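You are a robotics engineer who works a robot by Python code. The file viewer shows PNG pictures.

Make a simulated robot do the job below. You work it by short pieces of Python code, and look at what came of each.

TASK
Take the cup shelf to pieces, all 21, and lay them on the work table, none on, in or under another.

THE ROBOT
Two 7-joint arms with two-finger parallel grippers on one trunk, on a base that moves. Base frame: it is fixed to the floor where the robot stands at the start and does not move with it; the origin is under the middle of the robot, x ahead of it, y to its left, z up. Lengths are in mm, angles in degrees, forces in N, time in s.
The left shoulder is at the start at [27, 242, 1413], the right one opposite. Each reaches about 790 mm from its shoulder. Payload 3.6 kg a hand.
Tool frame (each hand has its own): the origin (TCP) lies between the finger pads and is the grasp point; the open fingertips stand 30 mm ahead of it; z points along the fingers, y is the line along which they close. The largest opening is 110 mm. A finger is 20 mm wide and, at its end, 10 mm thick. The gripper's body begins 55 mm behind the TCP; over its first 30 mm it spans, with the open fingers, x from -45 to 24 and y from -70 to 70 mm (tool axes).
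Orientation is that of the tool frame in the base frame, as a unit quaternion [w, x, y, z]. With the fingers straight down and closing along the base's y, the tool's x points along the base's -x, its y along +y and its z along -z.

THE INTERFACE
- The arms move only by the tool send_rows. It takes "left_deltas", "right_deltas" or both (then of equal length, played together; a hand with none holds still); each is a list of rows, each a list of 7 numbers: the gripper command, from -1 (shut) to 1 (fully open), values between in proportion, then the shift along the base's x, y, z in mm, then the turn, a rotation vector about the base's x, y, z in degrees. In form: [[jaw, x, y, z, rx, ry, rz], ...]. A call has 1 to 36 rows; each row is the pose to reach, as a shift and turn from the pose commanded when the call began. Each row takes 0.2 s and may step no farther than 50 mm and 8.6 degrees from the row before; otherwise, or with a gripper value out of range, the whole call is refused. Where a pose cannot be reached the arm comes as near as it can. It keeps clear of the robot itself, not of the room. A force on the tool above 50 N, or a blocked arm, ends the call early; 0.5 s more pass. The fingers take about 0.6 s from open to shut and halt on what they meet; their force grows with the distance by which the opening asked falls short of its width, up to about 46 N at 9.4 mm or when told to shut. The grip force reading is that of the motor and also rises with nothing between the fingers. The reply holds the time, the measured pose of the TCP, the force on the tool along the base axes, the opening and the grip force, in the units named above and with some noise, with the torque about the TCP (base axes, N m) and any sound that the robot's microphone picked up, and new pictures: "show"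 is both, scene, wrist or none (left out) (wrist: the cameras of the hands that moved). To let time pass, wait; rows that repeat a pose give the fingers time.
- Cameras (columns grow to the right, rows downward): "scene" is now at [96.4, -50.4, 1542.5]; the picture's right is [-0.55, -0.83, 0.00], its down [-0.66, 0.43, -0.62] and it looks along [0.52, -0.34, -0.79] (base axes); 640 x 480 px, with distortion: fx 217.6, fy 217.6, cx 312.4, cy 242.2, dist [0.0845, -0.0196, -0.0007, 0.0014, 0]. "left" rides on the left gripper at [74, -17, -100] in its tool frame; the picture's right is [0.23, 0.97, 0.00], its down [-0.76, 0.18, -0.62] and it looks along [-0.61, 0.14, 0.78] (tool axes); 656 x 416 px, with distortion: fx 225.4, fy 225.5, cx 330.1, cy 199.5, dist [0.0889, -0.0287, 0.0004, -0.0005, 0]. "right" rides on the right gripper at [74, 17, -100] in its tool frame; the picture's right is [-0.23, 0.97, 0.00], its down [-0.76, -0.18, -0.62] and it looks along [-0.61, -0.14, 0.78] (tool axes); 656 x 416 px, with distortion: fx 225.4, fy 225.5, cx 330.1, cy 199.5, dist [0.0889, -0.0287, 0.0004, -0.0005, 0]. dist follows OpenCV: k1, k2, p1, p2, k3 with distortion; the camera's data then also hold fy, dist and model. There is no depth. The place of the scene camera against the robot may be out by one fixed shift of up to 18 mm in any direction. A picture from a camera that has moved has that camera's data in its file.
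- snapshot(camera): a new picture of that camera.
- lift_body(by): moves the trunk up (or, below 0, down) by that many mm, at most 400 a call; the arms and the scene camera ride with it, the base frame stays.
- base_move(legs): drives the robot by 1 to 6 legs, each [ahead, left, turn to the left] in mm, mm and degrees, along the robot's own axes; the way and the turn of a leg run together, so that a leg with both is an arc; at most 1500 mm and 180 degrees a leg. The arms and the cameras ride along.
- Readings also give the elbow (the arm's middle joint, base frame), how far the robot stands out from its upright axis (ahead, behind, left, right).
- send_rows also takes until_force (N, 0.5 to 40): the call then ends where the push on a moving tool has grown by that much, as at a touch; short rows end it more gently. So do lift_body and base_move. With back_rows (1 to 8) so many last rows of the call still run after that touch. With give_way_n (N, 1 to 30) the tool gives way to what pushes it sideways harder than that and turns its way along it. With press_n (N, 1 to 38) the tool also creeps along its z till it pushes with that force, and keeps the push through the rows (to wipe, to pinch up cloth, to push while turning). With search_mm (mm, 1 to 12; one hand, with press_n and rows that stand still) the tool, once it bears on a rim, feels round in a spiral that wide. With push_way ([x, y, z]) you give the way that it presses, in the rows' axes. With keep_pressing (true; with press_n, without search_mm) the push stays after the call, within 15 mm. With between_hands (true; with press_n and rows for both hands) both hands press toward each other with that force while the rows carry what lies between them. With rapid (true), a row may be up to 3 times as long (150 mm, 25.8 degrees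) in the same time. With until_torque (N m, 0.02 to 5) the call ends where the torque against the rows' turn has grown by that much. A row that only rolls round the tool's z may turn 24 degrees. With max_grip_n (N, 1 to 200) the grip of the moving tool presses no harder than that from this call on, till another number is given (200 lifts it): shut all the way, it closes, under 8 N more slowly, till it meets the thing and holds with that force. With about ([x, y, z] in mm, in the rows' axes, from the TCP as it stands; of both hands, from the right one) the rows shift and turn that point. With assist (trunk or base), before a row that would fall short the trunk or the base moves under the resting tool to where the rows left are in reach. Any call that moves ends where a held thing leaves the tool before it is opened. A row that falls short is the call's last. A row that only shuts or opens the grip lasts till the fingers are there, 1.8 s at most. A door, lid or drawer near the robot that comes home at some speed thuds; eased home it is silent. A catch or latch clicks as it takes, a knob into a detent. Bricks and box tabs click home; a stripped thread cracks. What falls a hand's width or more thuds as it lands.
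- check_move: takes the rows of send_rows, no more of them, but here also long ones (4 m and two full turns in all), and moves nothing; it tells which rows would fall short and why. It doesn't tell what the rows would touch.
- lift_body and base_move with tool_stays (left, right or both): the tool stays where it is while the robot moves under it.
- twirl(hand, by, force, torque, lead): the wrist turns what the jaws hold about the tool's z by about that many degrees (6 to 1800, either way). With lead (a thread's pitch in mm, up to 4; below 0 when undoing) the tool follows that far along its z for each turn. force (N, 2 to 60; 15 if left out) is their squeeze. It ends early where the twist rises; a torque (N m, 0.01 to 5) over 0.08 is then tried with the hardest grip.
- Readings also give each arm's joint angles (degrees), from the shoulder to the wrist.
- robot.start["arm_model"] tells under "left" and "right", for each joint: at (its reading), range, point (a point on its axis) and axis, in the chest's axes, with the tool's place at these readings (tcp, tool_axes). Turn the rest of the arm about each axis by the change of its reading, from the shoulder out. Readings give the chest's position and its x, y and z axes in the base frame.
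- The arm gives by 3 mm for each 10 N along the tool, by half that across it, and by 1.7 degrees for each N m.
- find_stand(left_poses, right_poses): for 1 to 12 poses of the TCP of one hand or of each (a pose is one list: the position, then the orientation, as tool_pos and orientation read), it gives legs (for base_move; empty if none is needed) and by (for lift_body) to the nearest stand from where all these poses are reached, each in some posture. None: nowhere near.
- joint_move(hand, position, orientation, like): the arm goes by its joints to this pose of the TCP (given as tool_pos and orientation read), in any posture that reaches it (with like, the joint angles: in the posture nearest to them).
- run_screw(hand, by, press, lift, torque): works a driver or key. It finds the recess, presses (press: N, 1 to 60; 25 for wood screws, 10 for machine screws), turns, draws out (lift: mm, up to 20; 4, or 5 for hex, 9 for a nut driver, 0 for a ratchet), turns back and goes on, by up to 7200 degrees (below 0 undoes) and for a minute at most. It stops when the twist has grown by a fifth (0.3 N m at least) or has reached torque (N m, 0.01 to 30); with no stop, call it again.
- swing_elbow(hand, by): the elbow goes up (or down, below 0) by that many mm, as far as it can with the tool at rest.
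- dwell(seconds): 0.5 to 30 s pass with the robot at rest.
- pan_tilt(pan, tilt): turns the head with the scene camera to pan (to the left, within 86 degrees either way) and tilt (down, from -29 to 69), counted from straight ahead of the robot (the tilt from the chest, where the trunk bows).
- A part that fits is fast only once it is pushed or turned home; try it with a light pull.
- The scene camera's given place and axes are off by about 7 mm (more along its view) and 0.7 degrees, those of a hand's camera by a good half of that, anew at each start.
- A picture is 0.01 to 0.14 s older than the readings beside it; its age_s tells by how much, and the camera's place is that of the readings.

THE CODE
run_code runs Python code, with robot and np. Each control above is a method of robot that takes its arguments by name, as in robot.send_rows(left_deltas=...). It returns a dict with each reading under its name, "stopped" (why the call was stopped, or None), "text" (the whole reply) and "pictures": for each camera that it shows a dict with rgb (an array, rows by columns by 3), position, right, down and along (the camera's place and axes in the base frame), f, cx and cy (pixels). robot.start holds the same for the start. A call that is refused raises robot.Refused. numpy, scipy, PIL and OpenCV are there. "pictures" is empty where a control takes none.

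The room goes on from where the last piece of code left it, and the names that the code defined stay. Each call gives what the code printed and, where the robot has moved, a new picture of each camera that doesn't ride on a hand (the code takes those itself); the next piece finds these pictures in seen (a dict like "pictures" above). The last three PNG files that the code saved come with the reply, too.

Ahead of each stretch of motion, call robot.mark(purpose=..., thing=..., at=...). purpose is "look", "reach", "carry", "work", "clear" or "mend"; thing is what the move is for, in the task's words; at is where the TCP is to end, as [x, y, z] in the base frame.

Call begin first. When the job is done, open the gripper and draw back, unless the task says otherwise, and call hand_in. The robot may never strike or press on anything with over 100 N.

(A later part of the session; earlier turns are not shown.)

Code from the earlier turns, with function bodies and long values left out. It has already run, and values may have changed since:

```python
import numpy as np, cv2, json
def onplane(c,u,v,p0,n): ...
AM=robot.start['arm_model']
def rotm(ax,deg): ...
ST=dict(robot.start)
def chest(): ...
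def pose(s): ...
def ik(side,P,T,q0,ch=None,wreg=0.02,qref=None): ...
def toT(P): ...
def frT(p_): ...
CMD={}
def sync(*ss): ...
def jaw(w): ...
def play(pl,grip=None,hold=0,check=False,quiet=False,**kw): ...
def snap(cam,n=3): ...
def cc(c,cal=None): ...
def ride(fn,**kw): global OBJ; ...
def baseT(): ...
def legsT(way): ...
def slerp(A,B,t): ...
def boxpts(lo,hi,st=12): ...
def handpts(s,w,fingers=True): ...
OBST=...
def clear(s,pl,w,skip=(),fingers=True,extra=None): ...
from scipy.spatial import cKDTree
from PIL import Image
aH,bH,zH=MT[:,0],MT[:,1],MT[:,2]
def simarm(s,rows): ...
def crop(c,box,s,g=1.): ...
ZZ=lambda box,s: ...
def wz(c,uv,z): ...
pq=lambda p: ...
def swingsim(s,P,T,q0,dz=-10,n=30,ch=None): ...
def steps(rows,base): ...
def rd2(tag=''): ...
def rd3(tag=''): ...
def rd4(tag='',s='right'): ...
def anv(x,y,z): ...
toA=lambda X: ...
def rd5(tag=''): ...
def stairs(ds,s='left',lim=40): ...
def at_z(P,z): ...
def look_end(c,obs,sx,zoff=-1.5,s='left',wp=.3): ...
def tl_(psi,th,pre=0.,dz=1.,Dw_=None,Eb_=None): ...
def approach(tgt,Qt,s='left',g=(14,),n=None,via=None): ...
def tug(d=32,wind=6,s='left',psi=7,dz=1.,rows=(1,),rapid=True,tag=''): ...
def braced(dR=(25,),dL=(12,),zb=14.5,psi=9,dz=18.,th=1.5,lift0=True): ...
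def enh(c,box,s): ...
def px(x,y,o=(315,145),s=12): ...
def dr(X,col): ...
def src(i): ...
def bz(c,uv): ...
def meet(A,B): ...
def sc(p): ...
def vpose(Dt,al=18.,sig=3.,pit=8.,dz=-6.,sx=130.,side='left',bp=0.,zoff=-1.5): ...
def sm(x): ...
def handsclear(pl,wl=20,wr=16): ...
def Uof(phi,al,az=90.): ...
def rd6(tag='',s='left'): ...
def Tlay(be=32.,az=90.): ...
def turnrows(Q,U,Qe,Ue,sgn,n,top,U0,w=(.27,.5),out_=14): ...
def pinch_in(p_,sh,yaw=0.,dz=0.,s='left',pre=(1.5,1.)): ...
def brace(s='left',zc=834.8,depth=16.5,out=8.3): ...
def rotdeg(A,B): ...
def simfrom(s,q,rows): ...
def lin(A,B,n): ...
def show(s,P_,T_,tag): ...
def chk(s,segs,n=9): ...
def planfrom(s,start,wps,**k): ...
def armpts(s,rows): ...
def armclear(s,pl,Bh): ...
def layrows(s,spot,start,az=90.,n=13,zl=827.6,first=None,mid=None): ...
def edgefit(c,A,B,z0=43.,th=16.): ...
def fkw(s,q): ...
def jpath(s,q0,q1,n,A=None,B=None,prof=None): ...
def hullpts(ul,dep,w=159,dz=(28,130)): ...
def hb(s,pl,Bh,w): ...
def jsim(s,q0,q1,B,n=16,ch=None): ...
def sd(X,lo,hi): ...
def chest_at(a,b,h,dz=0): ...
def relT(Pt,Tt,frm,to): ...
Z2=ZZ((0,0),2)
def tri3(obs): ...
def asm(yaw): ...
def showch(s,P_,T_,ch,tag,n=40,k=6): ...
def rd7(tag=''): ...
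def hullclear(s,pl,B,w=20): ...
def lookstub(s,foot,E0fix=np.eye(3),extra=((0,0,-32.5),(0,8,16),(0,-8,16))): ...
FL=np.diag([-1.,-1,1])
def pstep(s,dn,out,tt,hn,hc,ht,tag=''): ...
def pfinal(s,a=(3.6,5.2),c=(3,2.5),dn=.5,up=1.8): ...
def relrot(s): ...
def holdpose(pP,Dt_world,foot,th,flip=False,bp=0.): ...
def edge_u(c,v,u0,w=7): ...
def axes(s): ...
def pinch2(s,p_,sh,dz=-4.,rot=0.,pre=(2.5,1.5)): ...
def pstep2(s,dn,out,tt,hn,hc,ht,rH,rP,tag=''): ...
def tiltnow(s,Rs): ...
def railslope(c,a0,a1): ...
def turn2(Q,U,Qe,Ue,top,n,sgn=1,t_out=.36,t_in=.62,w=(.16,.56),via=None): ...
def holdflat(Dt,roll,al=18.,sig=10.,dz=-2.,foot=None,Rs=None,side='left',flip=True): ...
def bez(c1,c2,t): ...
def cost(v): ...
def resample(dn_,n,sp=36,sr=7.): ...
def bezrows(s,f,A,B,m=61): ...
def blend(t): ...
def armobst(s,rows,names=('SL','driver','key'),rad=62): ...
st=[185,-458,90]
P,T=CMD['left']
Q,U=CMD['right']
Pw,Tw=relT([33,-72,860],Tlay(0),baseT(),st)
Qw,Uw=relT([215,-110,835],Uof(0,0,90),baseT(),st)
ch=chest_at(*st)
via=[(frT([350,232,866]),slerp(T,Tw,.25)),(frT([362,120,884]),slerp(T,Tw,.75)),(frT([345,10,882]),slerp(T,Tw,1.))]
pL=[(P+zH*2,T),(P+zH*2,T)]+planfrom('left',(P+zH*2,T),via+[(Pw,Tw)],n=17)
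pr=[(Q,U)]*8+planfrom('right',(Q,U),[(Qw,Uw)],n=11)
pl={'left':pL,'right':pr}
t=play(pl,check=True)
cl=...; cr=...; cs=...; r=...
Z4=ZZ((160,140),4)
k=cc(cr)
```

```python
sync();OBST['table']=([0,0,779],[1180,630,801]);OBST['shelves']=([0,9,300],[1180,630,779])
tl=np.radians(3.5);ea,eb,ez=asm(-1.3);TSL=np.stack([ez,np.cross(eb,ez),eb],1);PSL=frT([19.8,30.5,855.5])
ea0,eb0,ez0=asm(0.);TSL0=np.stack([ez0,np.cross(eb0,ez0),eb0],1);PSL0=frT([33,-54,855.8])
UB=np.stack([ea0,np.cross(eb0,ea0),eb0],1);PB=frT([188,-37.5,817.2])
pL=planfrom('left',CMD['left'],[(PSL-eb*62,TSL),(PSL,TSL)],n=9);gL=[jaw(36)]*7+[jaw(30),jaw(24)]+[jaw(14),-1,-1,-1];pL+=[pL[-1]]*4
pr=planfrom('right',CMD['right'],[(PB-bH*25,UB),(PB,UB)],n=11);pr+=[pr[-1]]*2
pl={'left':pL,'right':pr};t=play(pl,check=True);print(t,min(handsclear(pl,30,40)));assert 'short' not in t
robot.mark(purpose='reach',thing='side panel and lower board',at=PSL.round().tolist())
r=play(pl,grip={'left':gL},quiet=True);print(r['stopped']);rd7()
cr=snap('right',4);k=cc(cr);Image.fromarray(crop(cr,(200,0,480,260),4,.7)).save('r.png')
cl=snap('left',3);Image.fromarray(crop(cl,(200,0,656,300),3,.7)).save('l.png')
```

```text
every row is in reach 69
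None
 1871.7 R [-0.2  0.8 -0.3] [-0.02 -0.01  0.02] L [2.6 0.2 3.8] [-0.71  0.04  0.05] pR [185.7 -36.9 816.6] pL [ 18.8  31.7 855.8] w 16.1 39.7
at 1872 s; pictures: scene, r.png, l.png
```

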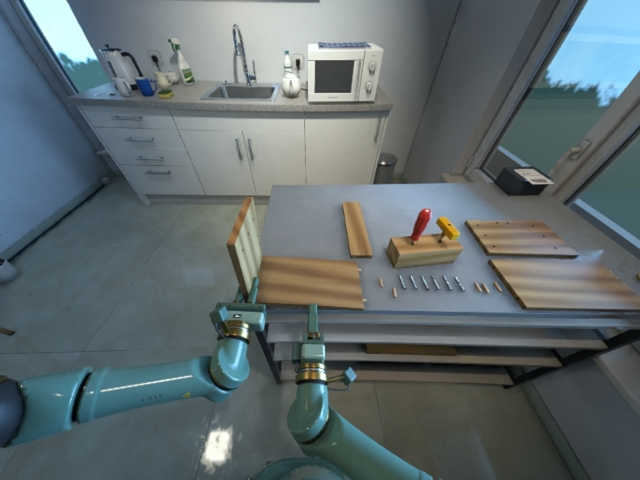

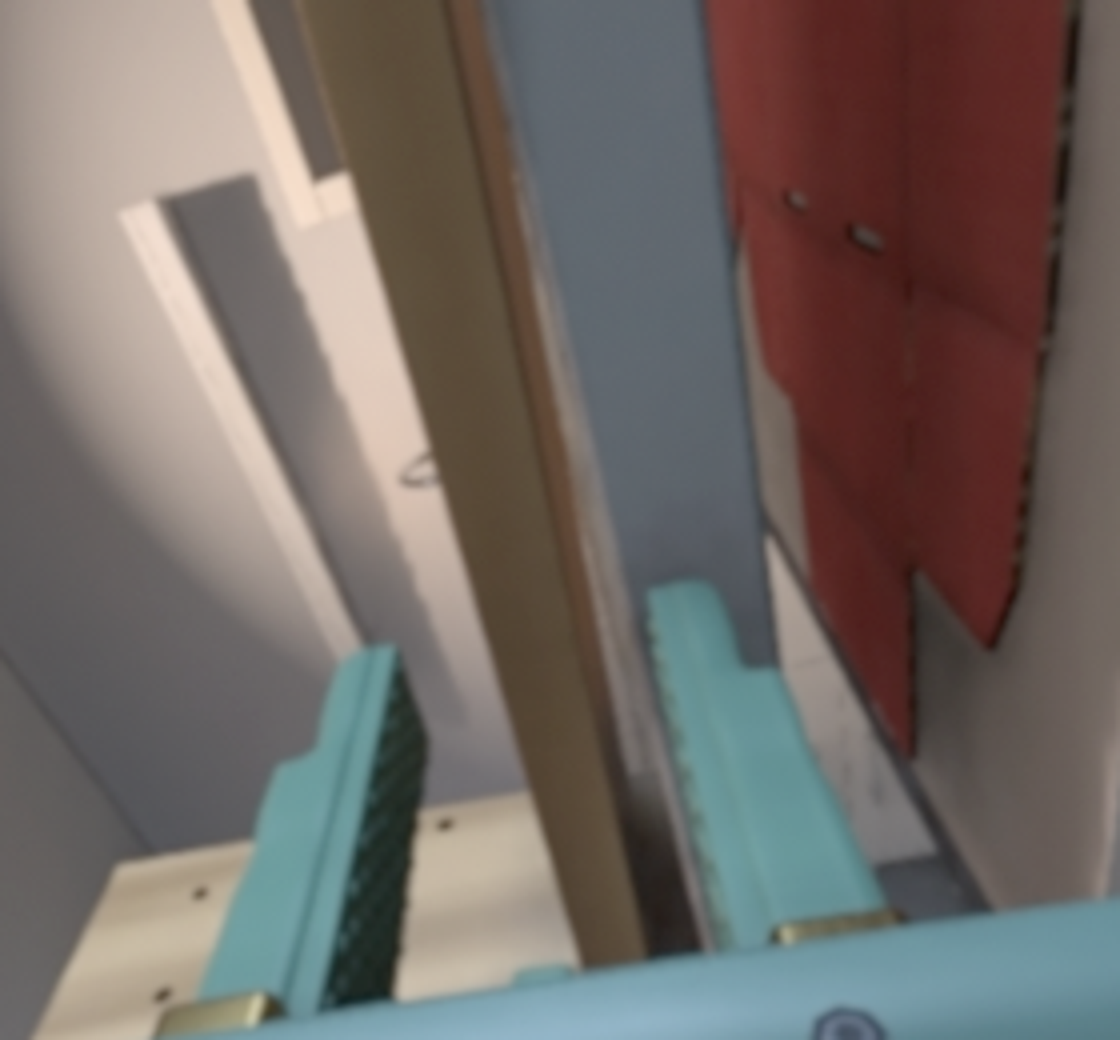

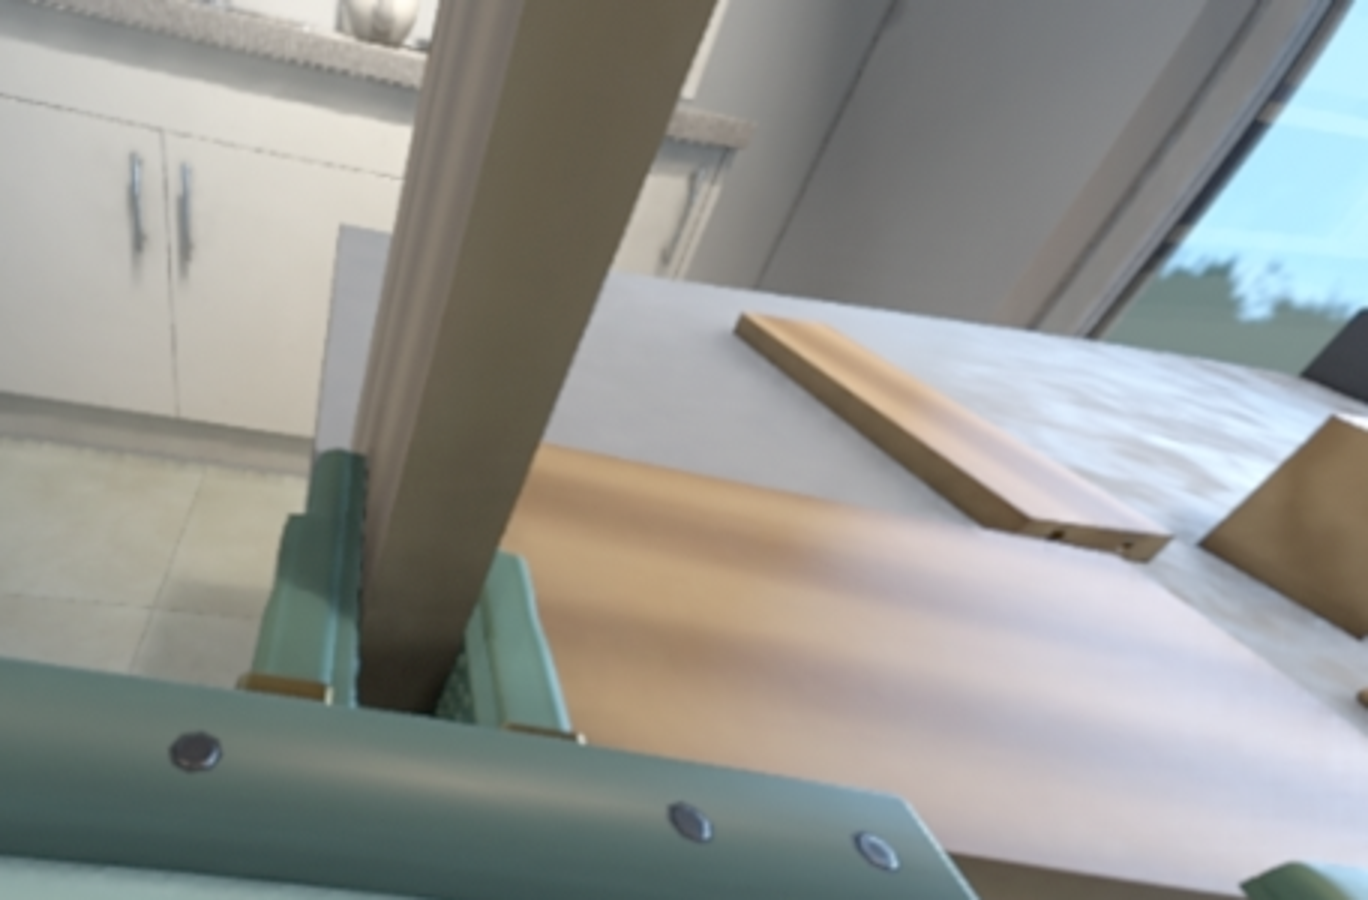

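```python
Q,U=CMD['left'];PSL0=frT([33,-53,855.5])
robot.mark(purpose='carry',thing='side panel and lower board',at=PSL0.round().tolist())
pL=planfrom('left',(Q,U),[(Q+(PSL0-Q)*.3,slerp(U,TSL0,.7)),(PSL0,TSL0)],n=9)
r=play({'left':pL},quiet=True);print(r['stopped']);rd7()
cr=snap('right',4);Image.fromarray(crop(cr,(200,0,480,260),4,.7)).save('r.png')
cs=snap('scene',4);Image.fromarray(crop(cs,(200,190,420,370),5,.8)).save('s.png')
```

```text
None
 1874.5 R [-0.3  0.4  0.3] [-0.03  0.02 -0.05] L [-0.9  0.9 -1.7] [-0.04  0.09  0.1 ] pR [185.3 -36.6 816.5] pL [ 31.7 -52.3 856.4] w 16.0 39.7
at 1874 s; pictures: scene, r.png, s.png
```

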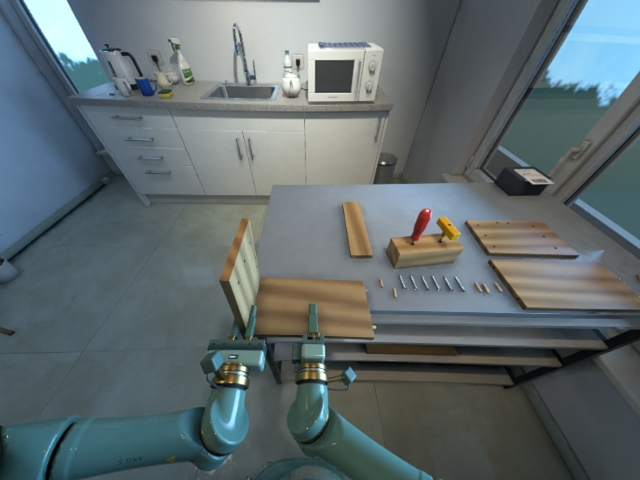

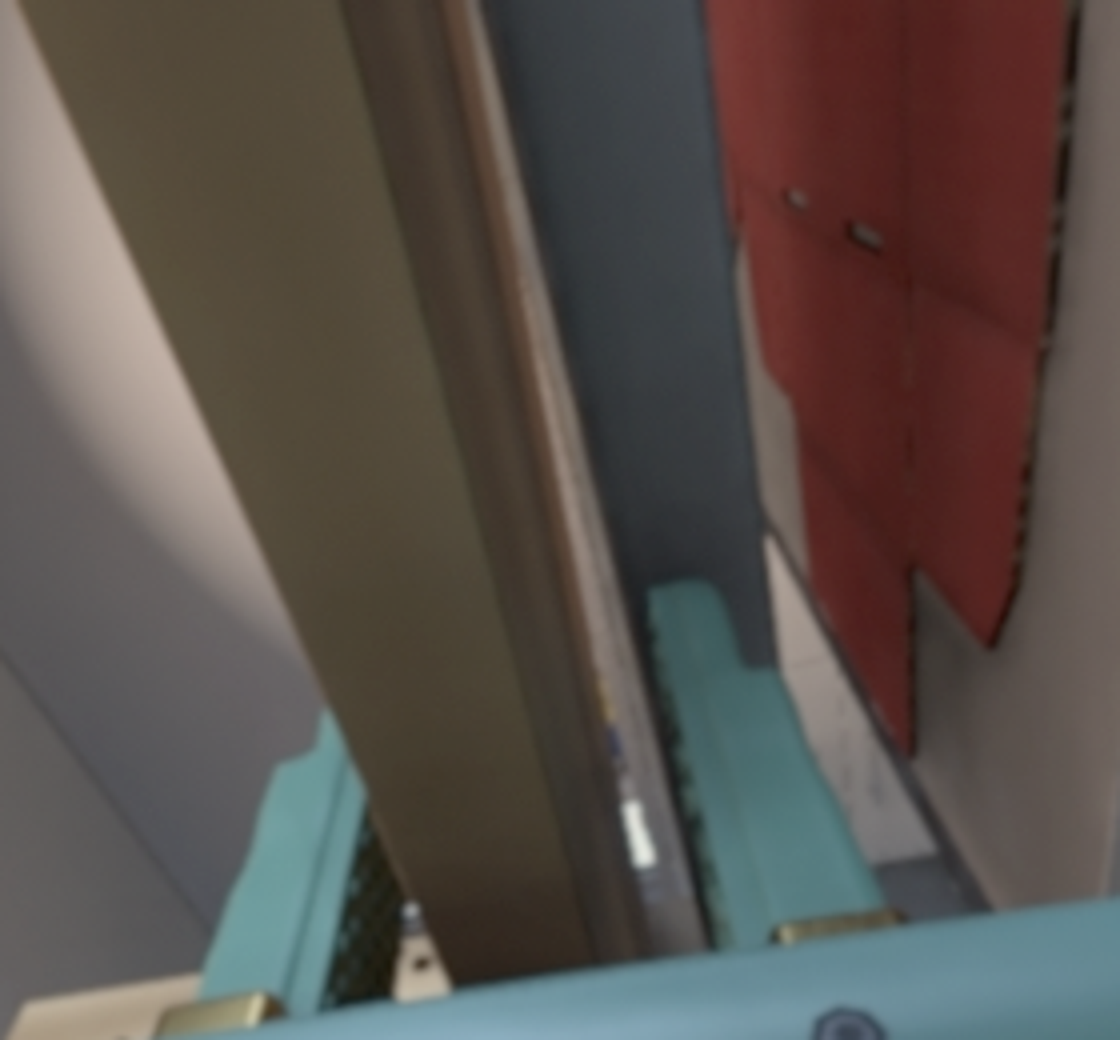

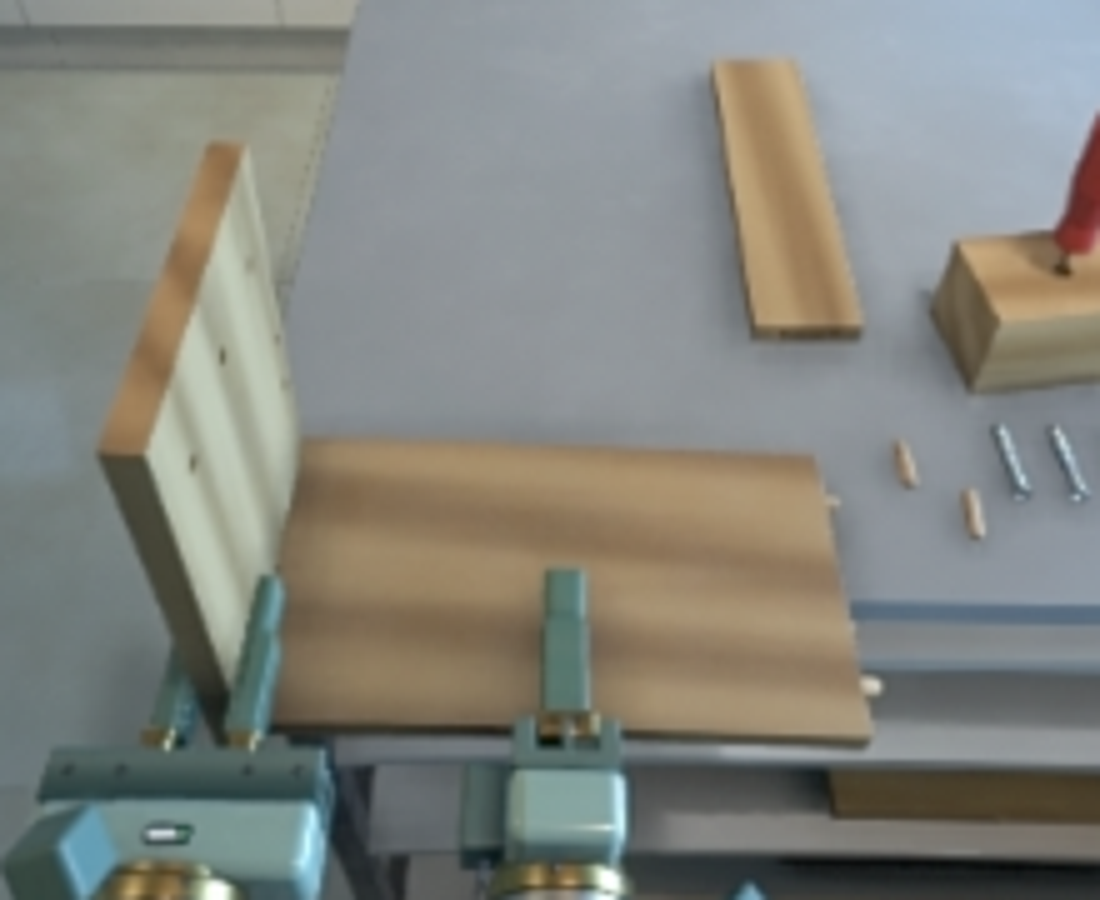

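```python
Z4r=ZZ((200,0),4)
print(edgefit(cr,[Z4r(15,2),Z4r(222,480),Z4r(430,940)],[Z4r(340,2),Z4r(462,480),Z4r(587,940)],z0=-44.))
Z5=ZZ((200,190),5);print([(wz(cs,Z5(*u),z)+[6.5,6,0]).round(1).tolist() for u,z in(((871,736),817),((815,457),817),((300,437),836),((400,724),829))])
robot.mark(purpose='reach',thing='lower board',at=PB.round().tolist())
P,T=CMD['right']
r=play({'right':[(P+zH*.8,T)]*4},grip={'right':[jaw(28),jaw(18),-1,-1]},quiet=True);rd7('shut')
crg=snap('right',4)
if abs(ST['right_gripper_width']-16)<1:
    robot.mark(purpose='work',thing='lower board',at=(PB+ea0*22).round().tolist())
    P,T=CMD['right'];Q,U=CMD['left']
    r=play({'right':[(P+ea0*7*t+zH*1.5*t,T) for t in(.25,.65,1)],'left':[(Q-ea0*7*t+zH*1*t,rotm(zH,1.0*t)@U) for t in(.25,.65,1)]},quiet=True);print(r['stopped']);rd7('1')
    cs=snap('scene',4);Image.fromarray(crop(cs,(200,190,420,370),5,.8)).save('s.png')
```

```text
-48.0 x [84. 64. 22.] y [-5.2 -5.5 -5. ] [8.3 8.1 8.3] th [13.5 13.6 13.3] mid [1.6 1.3 1.7]
-44.0 x [85. 63. 18.] y [-6.7 -7.  -6.5] [7.8 7.6 7.8] th [14.5 14.6 14.3] mid [0.6 0.3 0.6]
-40.0 x [85. 61. 14.] y [-8.3 -8.6 -8.1] [7.3 7.1 7.3] th [15.6 15.7 15.3] mid [-0.5 -0.8 -0.4]
0.6052323100907402
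[[335.1, -75.2, 817.0], [334.6, 82.7, 817.0], [36.1, 80.9, 836.0], [110.4, -76.9, 829.0]]
shut 1875.7 R [ 2.2 -0.8  1.6] [ 0.45  0.15 -0.11] L [-1.9  0.1 -0.3] [-0.27 -0.02  0.35] pR [186.4 -37.3 815.4] pL [ 30.6 -51.8 855.9] w 16.0 15.9
None
1 1876.5 R [-19.7  -0.8  -0.3] [-0.09 -0.13 -0.08] L [18.9  1.2 -2.7] [-0.1   0.07 -0.02] pR [187.6 -38.  817. ] pL [ 32.5 -52.6 856.3] w 16.0 15.9
at 1877 s; pictures: scene, s.png
```

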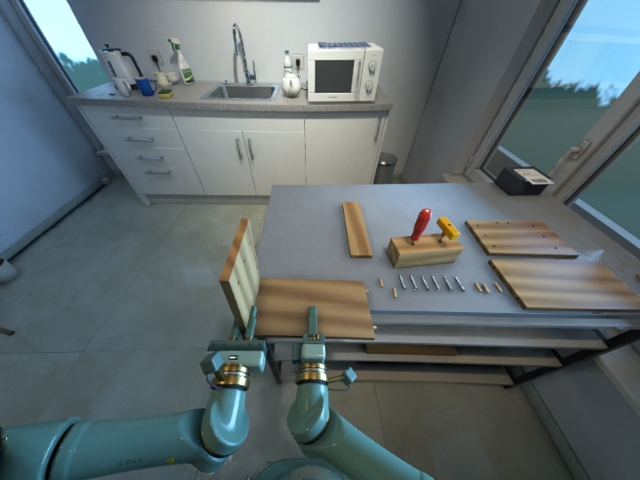

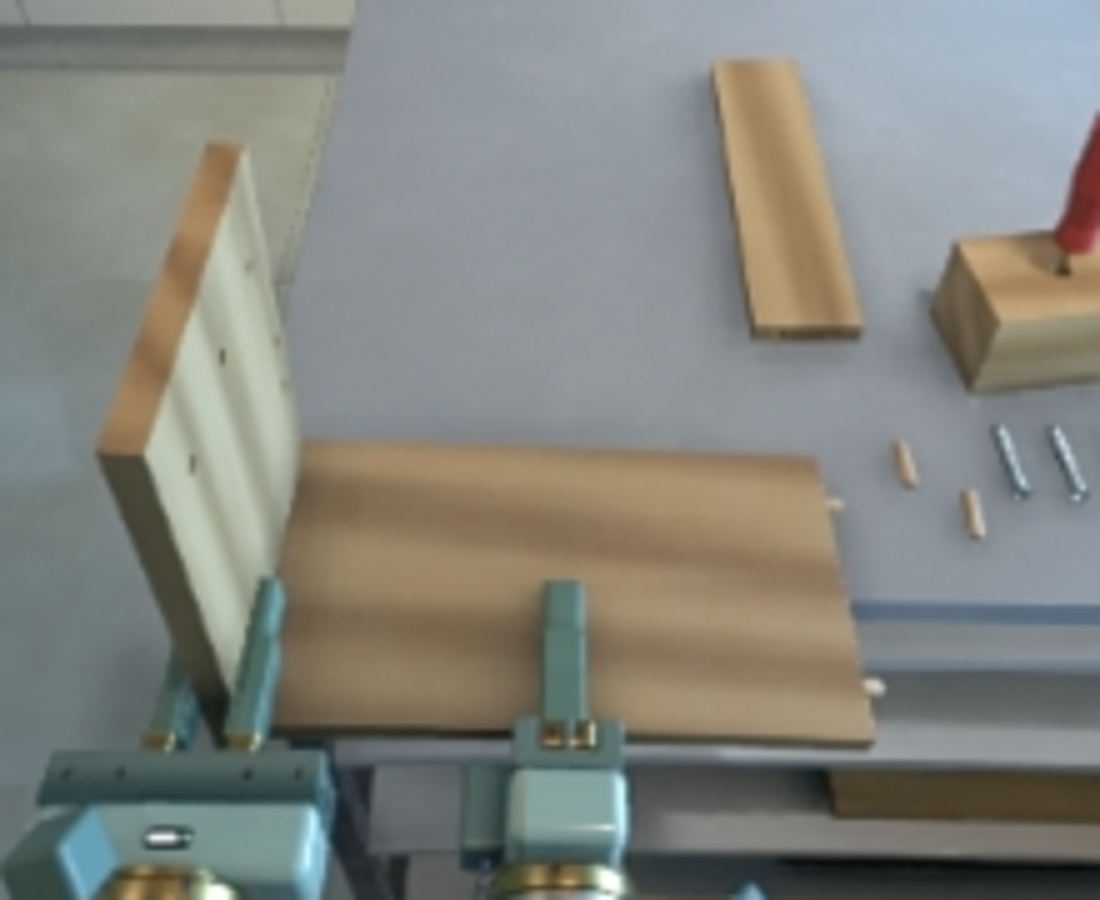

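```python
import inspect
import linecache
ks=[k for k in linecache.cache.keys()]
print(ks[-12:])
rd7()
```

```text
['code500', 'code501', 'code502', 'code503', 'code504', 'code505', 'code506', 'code507', 'code508', 'code509', 'code510', 'code511']
 1876.5 R [-19.7  -0.8  -0.3] [-0.09 -0.13 -0.08] L [18.9  1.2 -2.7] [-0.1   0.07 -0.02] pR [187.6 -38.  817. ] pL [ 32.5 -52.6 856.3] w 16.0 15.9
at 1877 s; pictures: none, as the robot has not moved
```

```python
P,T=CMD['right'];Q,U=CMD['left']
robot.mark(purpose='work',thing='lower board',at=(P+ea0*15).round().tolist())
r=play({'right':[(P+ea0*3.5*t+zH*.3*t,T) for t in(.5,1)],'left':[(Q-ea0*3.5*t,rotm(zH,.5*t)@U) for t in(.5,1)]},quiet=True);print(r['stopped'],[l for l in r['text'].split('\n') if 'sound' in l.lower()]);rd7('2')
cs=snap('scene',4);Image.fromarray(crop(cs,(200,190,420,370),5,.8)).save('s.png')
```

```text
None []
2 1877.2 R [-29.1  -0.2   1.1] [-0.11 -0.27 -0.21] L [29.   0.8 -3.7] [-0.07 -0.07 -0.31] pR [186.7 -38.3 818.5] pL [ 31.3 -53.8 857.9] w 16.0 15.9
at 1877 s; pictures: scene, s.png
```

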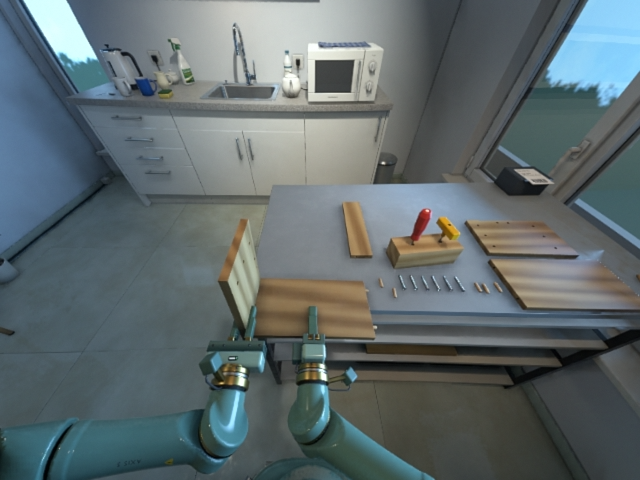

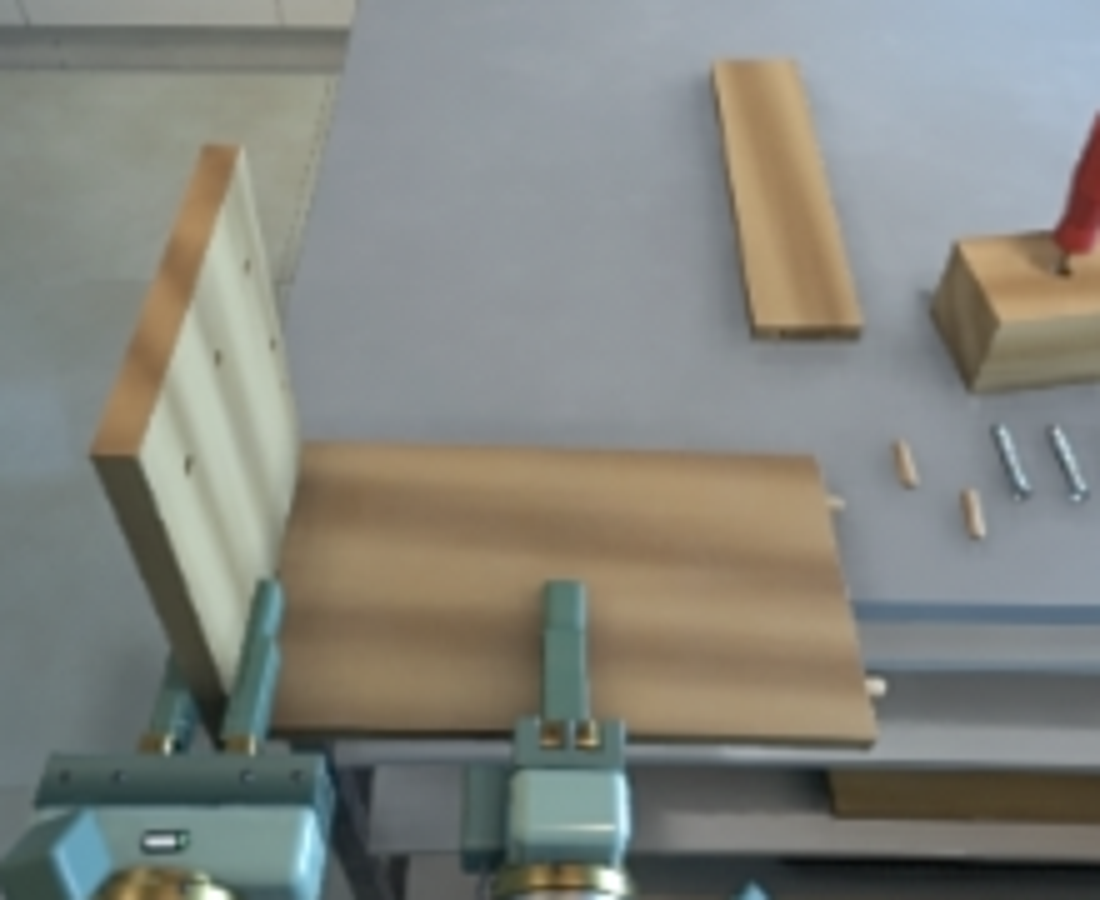

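```python
P,T=CMD['right'];Q,U=CMD['left']
r=play({'right':[(P+ea0*2.2*t,T) for t in(.5,1)],'left':[(Q-ea0*2.2*t,U) for t in(.5,1)]},quiet=True);print(r['stopped'],[l for l in r['text'].split('\n') if 'sound' in l.lower()]);rd7('3')
cs=snap('scene',4);Image.fromarray(crop(cs,(200,190,420,370),5,.8)).save('s.png')
```

```text
None []
3 1878.1 R [-0.7  0.5 -3.2] [-0.14 -0.17  0.03] L [ 0.1  0.  -0.1] [-0.22  0.03  0.01] pR [200.1 -35.8 816.4] pL [ 19.8 -52.5 857. ] w 16.0 15.9
at 1878 s; pictures: scene, s.png
```

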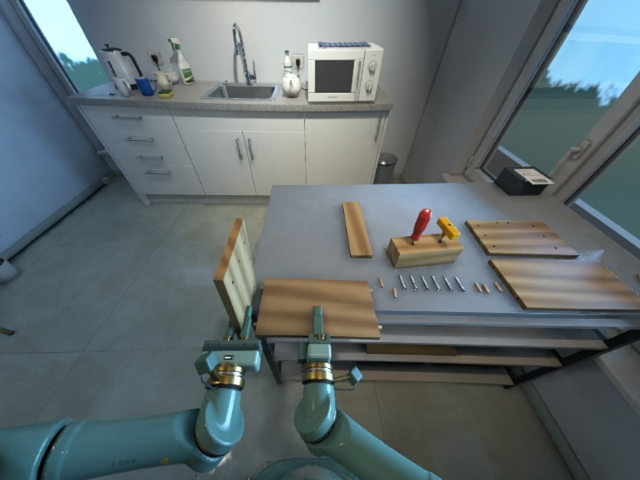

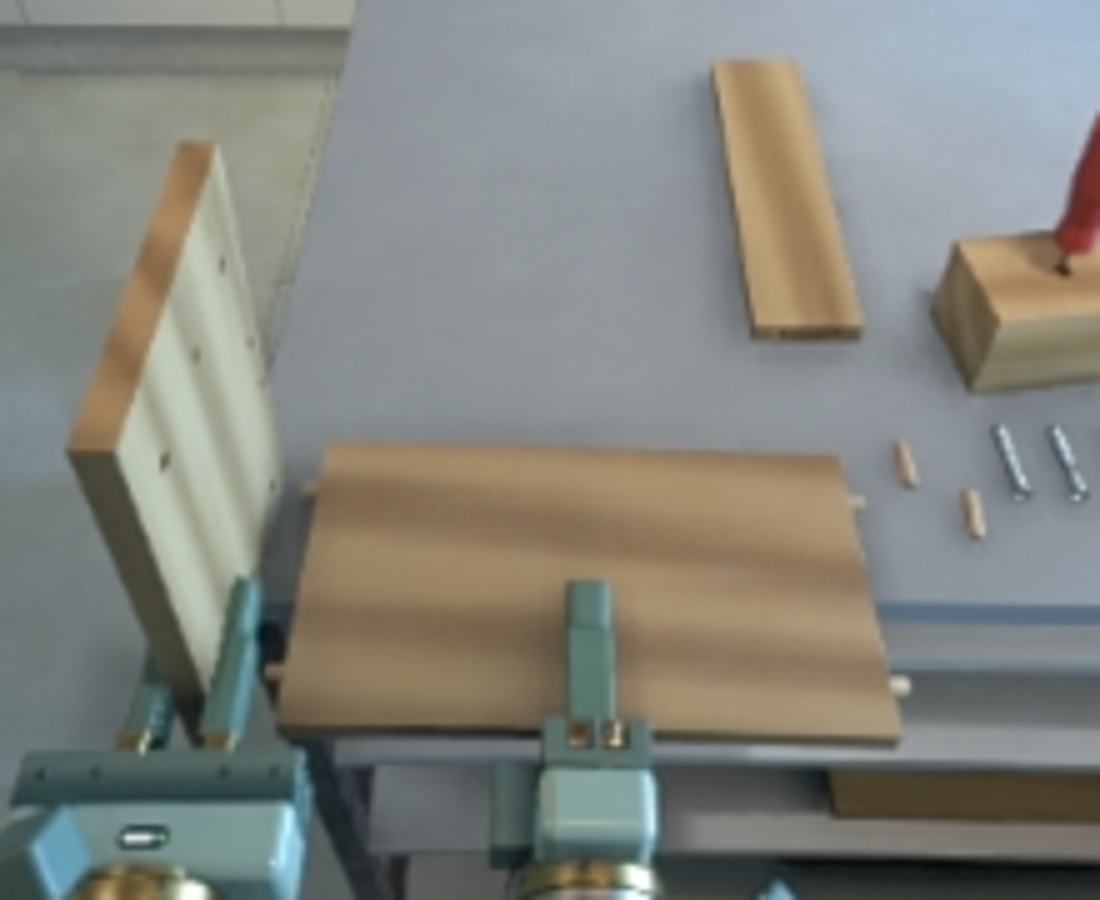

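```python
c_,A_=chest()
print(baseT(),ST['right_joint angles'],ST['left_joint angles'],toT(ST['right_elbow']).round(),toT(ST['left_elbow']).round(),np.array(AM['right']['range']).round().tolist())
pP,pH,nv=vpose([230,-17,850],sx=149,zoff=-14,dz=-4.,sig=12,bp=1.)
print(toT(pH[0]),toT(pP[0]))
for st in([187,-457.5,90],[225,-480,90]):
    ch=chest_at(*st);print('== base',st)
    showch('right',pH[0],pH[1],ch,'R hang x=+a',n=30,k=4)
    showch('right',pH[0],pH[1]@FL,ch,'R hang x=-a',n=30,k=4)
    showch('left',pP[0],pP[1],ch,'L pull',n=30,k=3)
```

```text
[np.float64(187.286425241013), np.float64(-457.3872483142075), np.float64(89.95593626191834)] [8.8, 6.3, -60.0, 83.0, -72.3, -70.2, 35.5] [30.6, 39.8, -90.7, 109.2, -36.1, -100.8, -43.3] [ 435. -372.  903.] [-233. -292.  980.] [[-66.0, 170.0], [-23.0, 147.0], [-147.0, 147.0], [2.0, 144.0], [-164.0, 164.0], [-164.0, 164.0], [-172.0, 172.0]]
[364.33 -45.8  790.64] [221.35 -11.11 852.56]
== base [187, -457.5, 90]
R hang x=+a
     (41, [64, 48, -94, 103, 85, -60, -4], [641, -203, 1090])
     (41, [61, 48, -89, 103, 84, -63, -5], [641, -210, 1081])
     (41, [44, 46, -66, 103, 83, -77, -6], [632, -244, 1033])
     (41, [42, 45, -64, 103, 83, -79, -7], [631, -247, 1029])
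R hang x=-a
     (40, [74, 47, -107, 103, -122, 52, -31], [637, -183, 1118])
     (33, [59, 48, -87, 103, -131, 65, -40], [641, -214, 1076])
     (32, [57, 48, -84, 103, -132, 66, -41], [641, -218, 1070])
     (30, [54, 48, -80, 103, -134, 69, -43], [640, -223, 1063])
L pull
     (34, [39, 11, -92, 91, -26, -90, 17], [-88, -230, 951])
     (33, [49, 10, -104, 91, -13, -101, 28], [-81, -191, 979])
     (33, [27, 10, -78, 91, -40, -77, 5], [-83, -280, 926])
== base [225, -480, 90]
R hang x=+a
     (46, [65, 41, -92, 98, 86, -63, -2], [647, -203, 1078])
     (46, [62, 41, -89, 98, 85, -66, -2], [647, -208, 1070])
     (46, [60, 41, -86, 98, 85, -67, -3], [647, -212, 1065])
     (46, [48, 39, -69, 98, 83, -79, -4], [639, -239, 1025])
R hang x=-a
     (37, [77, 39, -110, 98, -119, 51, -28], [640, -176, 1120])
     (33, [61, 41, -87, 98, -131, 67, -39], [647, -210, 1067])
     (33, [61, 41, -88, 98, -131, 66, -39], [647, -209, 1069])
     (31, [58, 41, -83, 98, -133, 69, -41], [647, -216, 1058])
L pull
     (40, [40, 17, -90, 93, -27, -85, 16], [-83, -250, 959])
     (39, [29, 16, -76, 93, -39, -73, 5], [-77, -295, 933])
     (38, [53, 15, -106, 93, -12, -98, 31], [-74, -202, 995])
at 1878 s; pictures: none, as the robot has not moved
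```

```python
sync()
OBST.pop('board2',None);OBST.pop('SL',None)
P,T=CMD['left'];Q,U=CMD['right']
BB=hullpts(149,43);SLB=boxpts([-54,-8,-28],[197,8,129],12)
TF=Uof(0,0,90)@FL;PF=frT([222,-33,811])
Qw=pH[0]+aH*105-bH*28+zH*25;Uw=pH[1]
n=24
pr=planfrom('right',(Q,U),[(Q+aH*45+zH*32,U),(frT([385,-70,915]),slerp(U,Uw,.18)),(frT([465,-92,905]),slerp(U,Uw,.72)),(Qw,Uw)],n=n)
pL=[(P+zH*3,T),(P+zH*7,T)]+planfrom('left',(P+zH*7,T),[(frT([35,-50,885]),slerp(T,TF,.22)),(frT([120,-42,880]),slerp(T,TF,.8)),(frT([205,-35,850]),TF),(PF+zH*8,TF),(PF,TF)],n=n-2)
pl={'left':pL,'right':pr}
print(steps(pr,(Q,U)),steps(pL,(P,T)),play(pl,check=True))
print(clear('right',pr[1:],16,extra=BB),clear('left',pL,16,extra=SLB))
print([round(float(cKDTree(BB@U_.T+Q_).query(np.concatenate([SLB,handpts('left',16,True)])@T_.T+P_)[0].min())) for (P_,T_),(Q_,U_) in zip(pL,pr)])
print(hullclear('right',pl,SLB,16))
for q,e,el in simarm('right',pr)[2::3]: print(q.round(),np.round(e,1),el.round())
for q,e,el in simarm('left',pL)[2::3]: print(q.round(),np.round(e,1),el.round())
```

```text
(34, np.float64(5.8)) (27, np.float64(5.7)) every row is in reach
{'table': (2, 11), 'dowel2': (14, 1), 'screws': (24, 9), 'shelves': (24, 12)} {'table': (2, 23), 'shelves': (18, 23)}
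[18, 21, 25, 30, 43, 67, 89, 109, 122, 129, 131, 133, 136, 133, 128, 124, 116, 100, 77, 57, 45, 34, 29, 27]
[132, 140, 153, 171, 194, 219, 242, 262, 274, 279, 278, 277, 276, 276, 275, 274, 268, 252, 227, 201, 184, 178, 174, 174]
[  8.  11. -59.  91. -69. -69.  31.] 0.0 [ 463. -376.  905.]
[  2.  26. -53. 114. -52. -66.  17.] 0.0 [ 542. -402.  925.]
[ -3.  43. -44. 134. -26. -69.   9.] 0.0 [ 625. -416.  973.]
[ -1.  54. -37. 141.   6. -74.   7.] 0.0 [ 670. -400. 1018.]
[  5.  66. -33. 142.  38. -73.   5.] 0.0 [ 706. -376. 1074.]
[ 13.  70. -33. 133.  66. -72.  -5.] 0.0 [ 715. -358. 1097.]
[ 21.  61. -39. 116.  85. -80. -16.] 0.0 [ 693. -333. 1061.]
[ 24.  58. -41. 109.  91. -83. -20.] 0.0 [ 682. -322. 1049.]
[  31.   41.  -90.  111.  -36. -101.  -44.] 0.0 [-236. -291.  981.]
[  30.   40.  -88.  113.  -36. -100.  -37.] 0.0 [-234. -293.  979.]
[ 28.  37. -85. 113. -37. -98. -25.] 0.0 [-222. -297.  969.]
[ 26.  32. -82. 111. -39. -95. -12.] 0.0 [-199. -302.  953.]
[ 24.  27. -79. 108. -42. -93.   2.] 0.0 [-174. -306.  939.]
[ 22.  19. -77. 101. -45. -90.  17.] 0.0 [-133. -310.  924.]
[ 22.   6. -77.  83. -51. -88.  35.] 0.0 [ -58. -309.  914.]
[ 22.   1. -78.  72. -54. -88.  42.] 0.0 [ -34. -308.  915.]
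at 1878 s; pictures: scene
```

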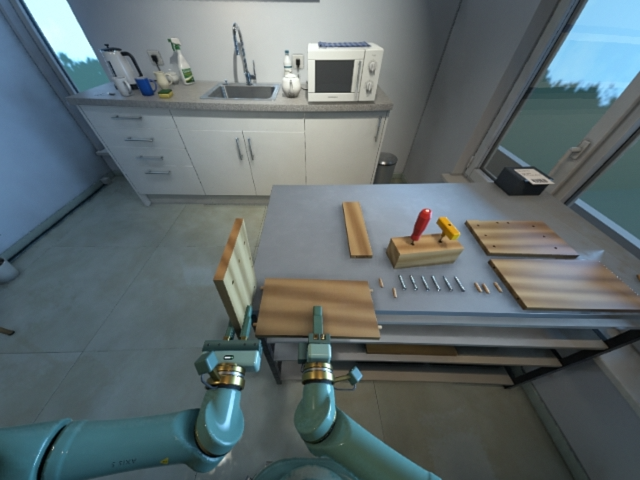

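```python
for via in ([(Q+aH*45+zH*36,U),(frT([400,-45,930]),slerp(U,Uw,.18)),(frT([510,-50,955]),slerp(U,Uw,.62)),(frT([520,-72,900]),slerp(U,Uw,.97))],
            [(Q+aH*45+zH*36,U),(frT([390,-50,930]),slerp(U,Uw,.22)),(frT([480,-55,945]),slerp(U,Uw,.68)),(frT([490,-72,885]),slerp(U,Uw,.98))]):
    pr=planfrom('right',(Q,U),via+[(Qw,Uw)],n=n)
    pl={'left':pL,'right':pr}
    print(steps(pr,(Q,U)),play(pl,check=True),clear('right',pr[2:],16,extra=BB),clear('right',pr[6:],16,extra=BB))
    print([round(float(cKDTree(BB@U_.T+Q_).query(np.concatenate([SLB,handpts('left',16,True)])@T_.T+P_)[0].min())) for (P_,T_),(Q_,U_) in zip(pL,pr)][::3])
    print([q.round().astype(int).tolist() for q,e,el in simarm('right',pr)[8::3]])
```

```text
(39, np.float64(6.7)) every row is in reach {'table': (10, 12), 'dowel2': (16, 0), 'screws': (25, 9), 'shelves': (32, 13)} {'table': (10, 8), 'screws': (25, 5), 'shelves': (32, 9)}
[18, 33, 116, 177, 203, 185, 120, 37]
[[1, 49, -39, 136, -12, -69, 7], [6, 70, -30, 141, 28, -68, 7], [14, 82, -29, 133, 66, -61, -9], [23, 75, -32, 122, 96, -76, -20], [25, 64, -39, 113, 96, -83, -20], [24, 58, -41, 109, 91, -83, -20]]
(36, np.float64(6.2)) every row is in reach {'table': (7, 12), 'dowel2': (16, 0), 'screws': (21, 9), 'shelves': (29, 13)} {'table': (7, 8), 'screws': (21, 5), 'shelves': (29, 9)}
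[18, 31, 104, 157, 166, 152, 94, 33]
[[1, 45, -40, 137, -9, -72, 4], [7, 60, -31, 141, 29, -77, 4], [15, 71, -28, 136, 64, -74, -3], [22, 69, -32, 125, 89, -81, -13], [24, 61, -37, 113, 95, -86, -18], [22, 57, -39, 109, 91, -84, -20]]
at 1878 s; pictures: scene
```

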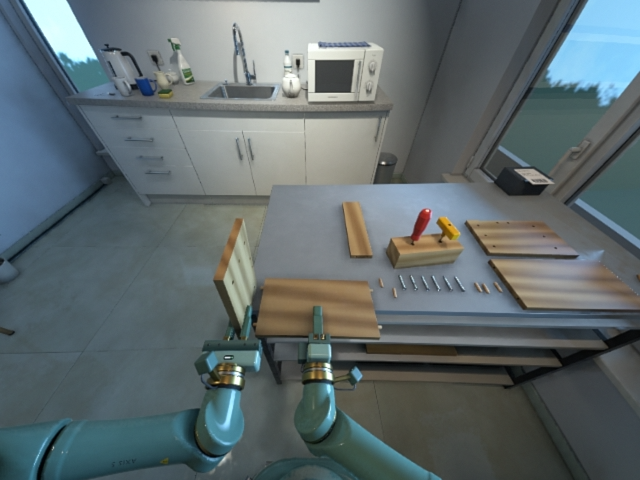

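```python
Ulev=Uof(90,0,84)
via=[(Q+aH*45+zH*38,U),(frT([400,-45,930]),slerp(U,Ulev,.18)),(frT([505,-55,955]),slerp(U,Ulev,.62)),(frT([515,-76,900]),slerp(Ulev,Uw,.45))]
n=25
pr=planfrom('right',(Q,U),via+[(Qw,Uw)],n=n)
pL=[(P+zH*3,T),(P+zH*7,T)]+planfrom('left',(P+zH*7,T),[(frT([35,-50,885]),slerp(T,TF,.22)),(frT([120,-43,880]),slerp(T,TF,.8)),(frT([205,-36,850]),TF),(PF+zH*8-bH,TF),(PF-bH+zH*.5,TF)],n=n-2)
pl={'left':pL,'right':pr};t=play(pl,check=True);c1=clear('right',pr[6:],16,extra=BB);st=steps(pr,(Q,U))
d=[round(float(cKDTree(BB@U_.T+Q_).query(np.concatenate([SLB,handpts('left',16,True)])@T_.T+P_)[0].min())) for (P_,T_),(Q_,U_) in zip(pL,pr)]
print(st,t,c1,d[::3],max(q[3] for q,e,el in simarm('right',pr)))
if 'short' not in t and min(v[0] for v in c1.values())>=18 and st[1]<8.5:
    robot.mark(purpose='carry',thing='side panel and lower board',at=PF.round().tolist())
    r=play(pl,quiet=True);print(r['stopped'],'short' in r['text'],[l for l in r['text'].split('\n') if 'sound' in l],ST['right_joint angles'],ST['left_joint angles']);rd7()
    cl=snap('left',4);cs=snap('scene',4)
    Image.fromarray(crop(cl,(0,0,656,416),2,.8)).save('l.png');Image.fromarray(crop(cs,(220,200,480,400),4,.8)).save('s.png')
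```

```text
(38, np.float64(6.5)) every row is in reach {'table': (29, 10)} [18, 31, 109, 166, 194, 192, 147, 56, 28] 142.23362512666773
None False [] [15.6, 52.1, -28.4, 110.3, 89.9, -92.0, -18.6] [21.7, 1.2, -77.7, 72.1, -53.3, -87.9, 41.6]
 1884.2 R [ 0.2 -0.3 -5.4] [-0.01 -0.04 -0.03] L [-0.1 -0.  -3.6] [-0.2  -0.33  0.02] pR [467.6 -75.  815.5] pL [222.4 -33.3 811.3] w 16.0 15.9
at 1884 s; pictures: scene, l.png, s.png
```

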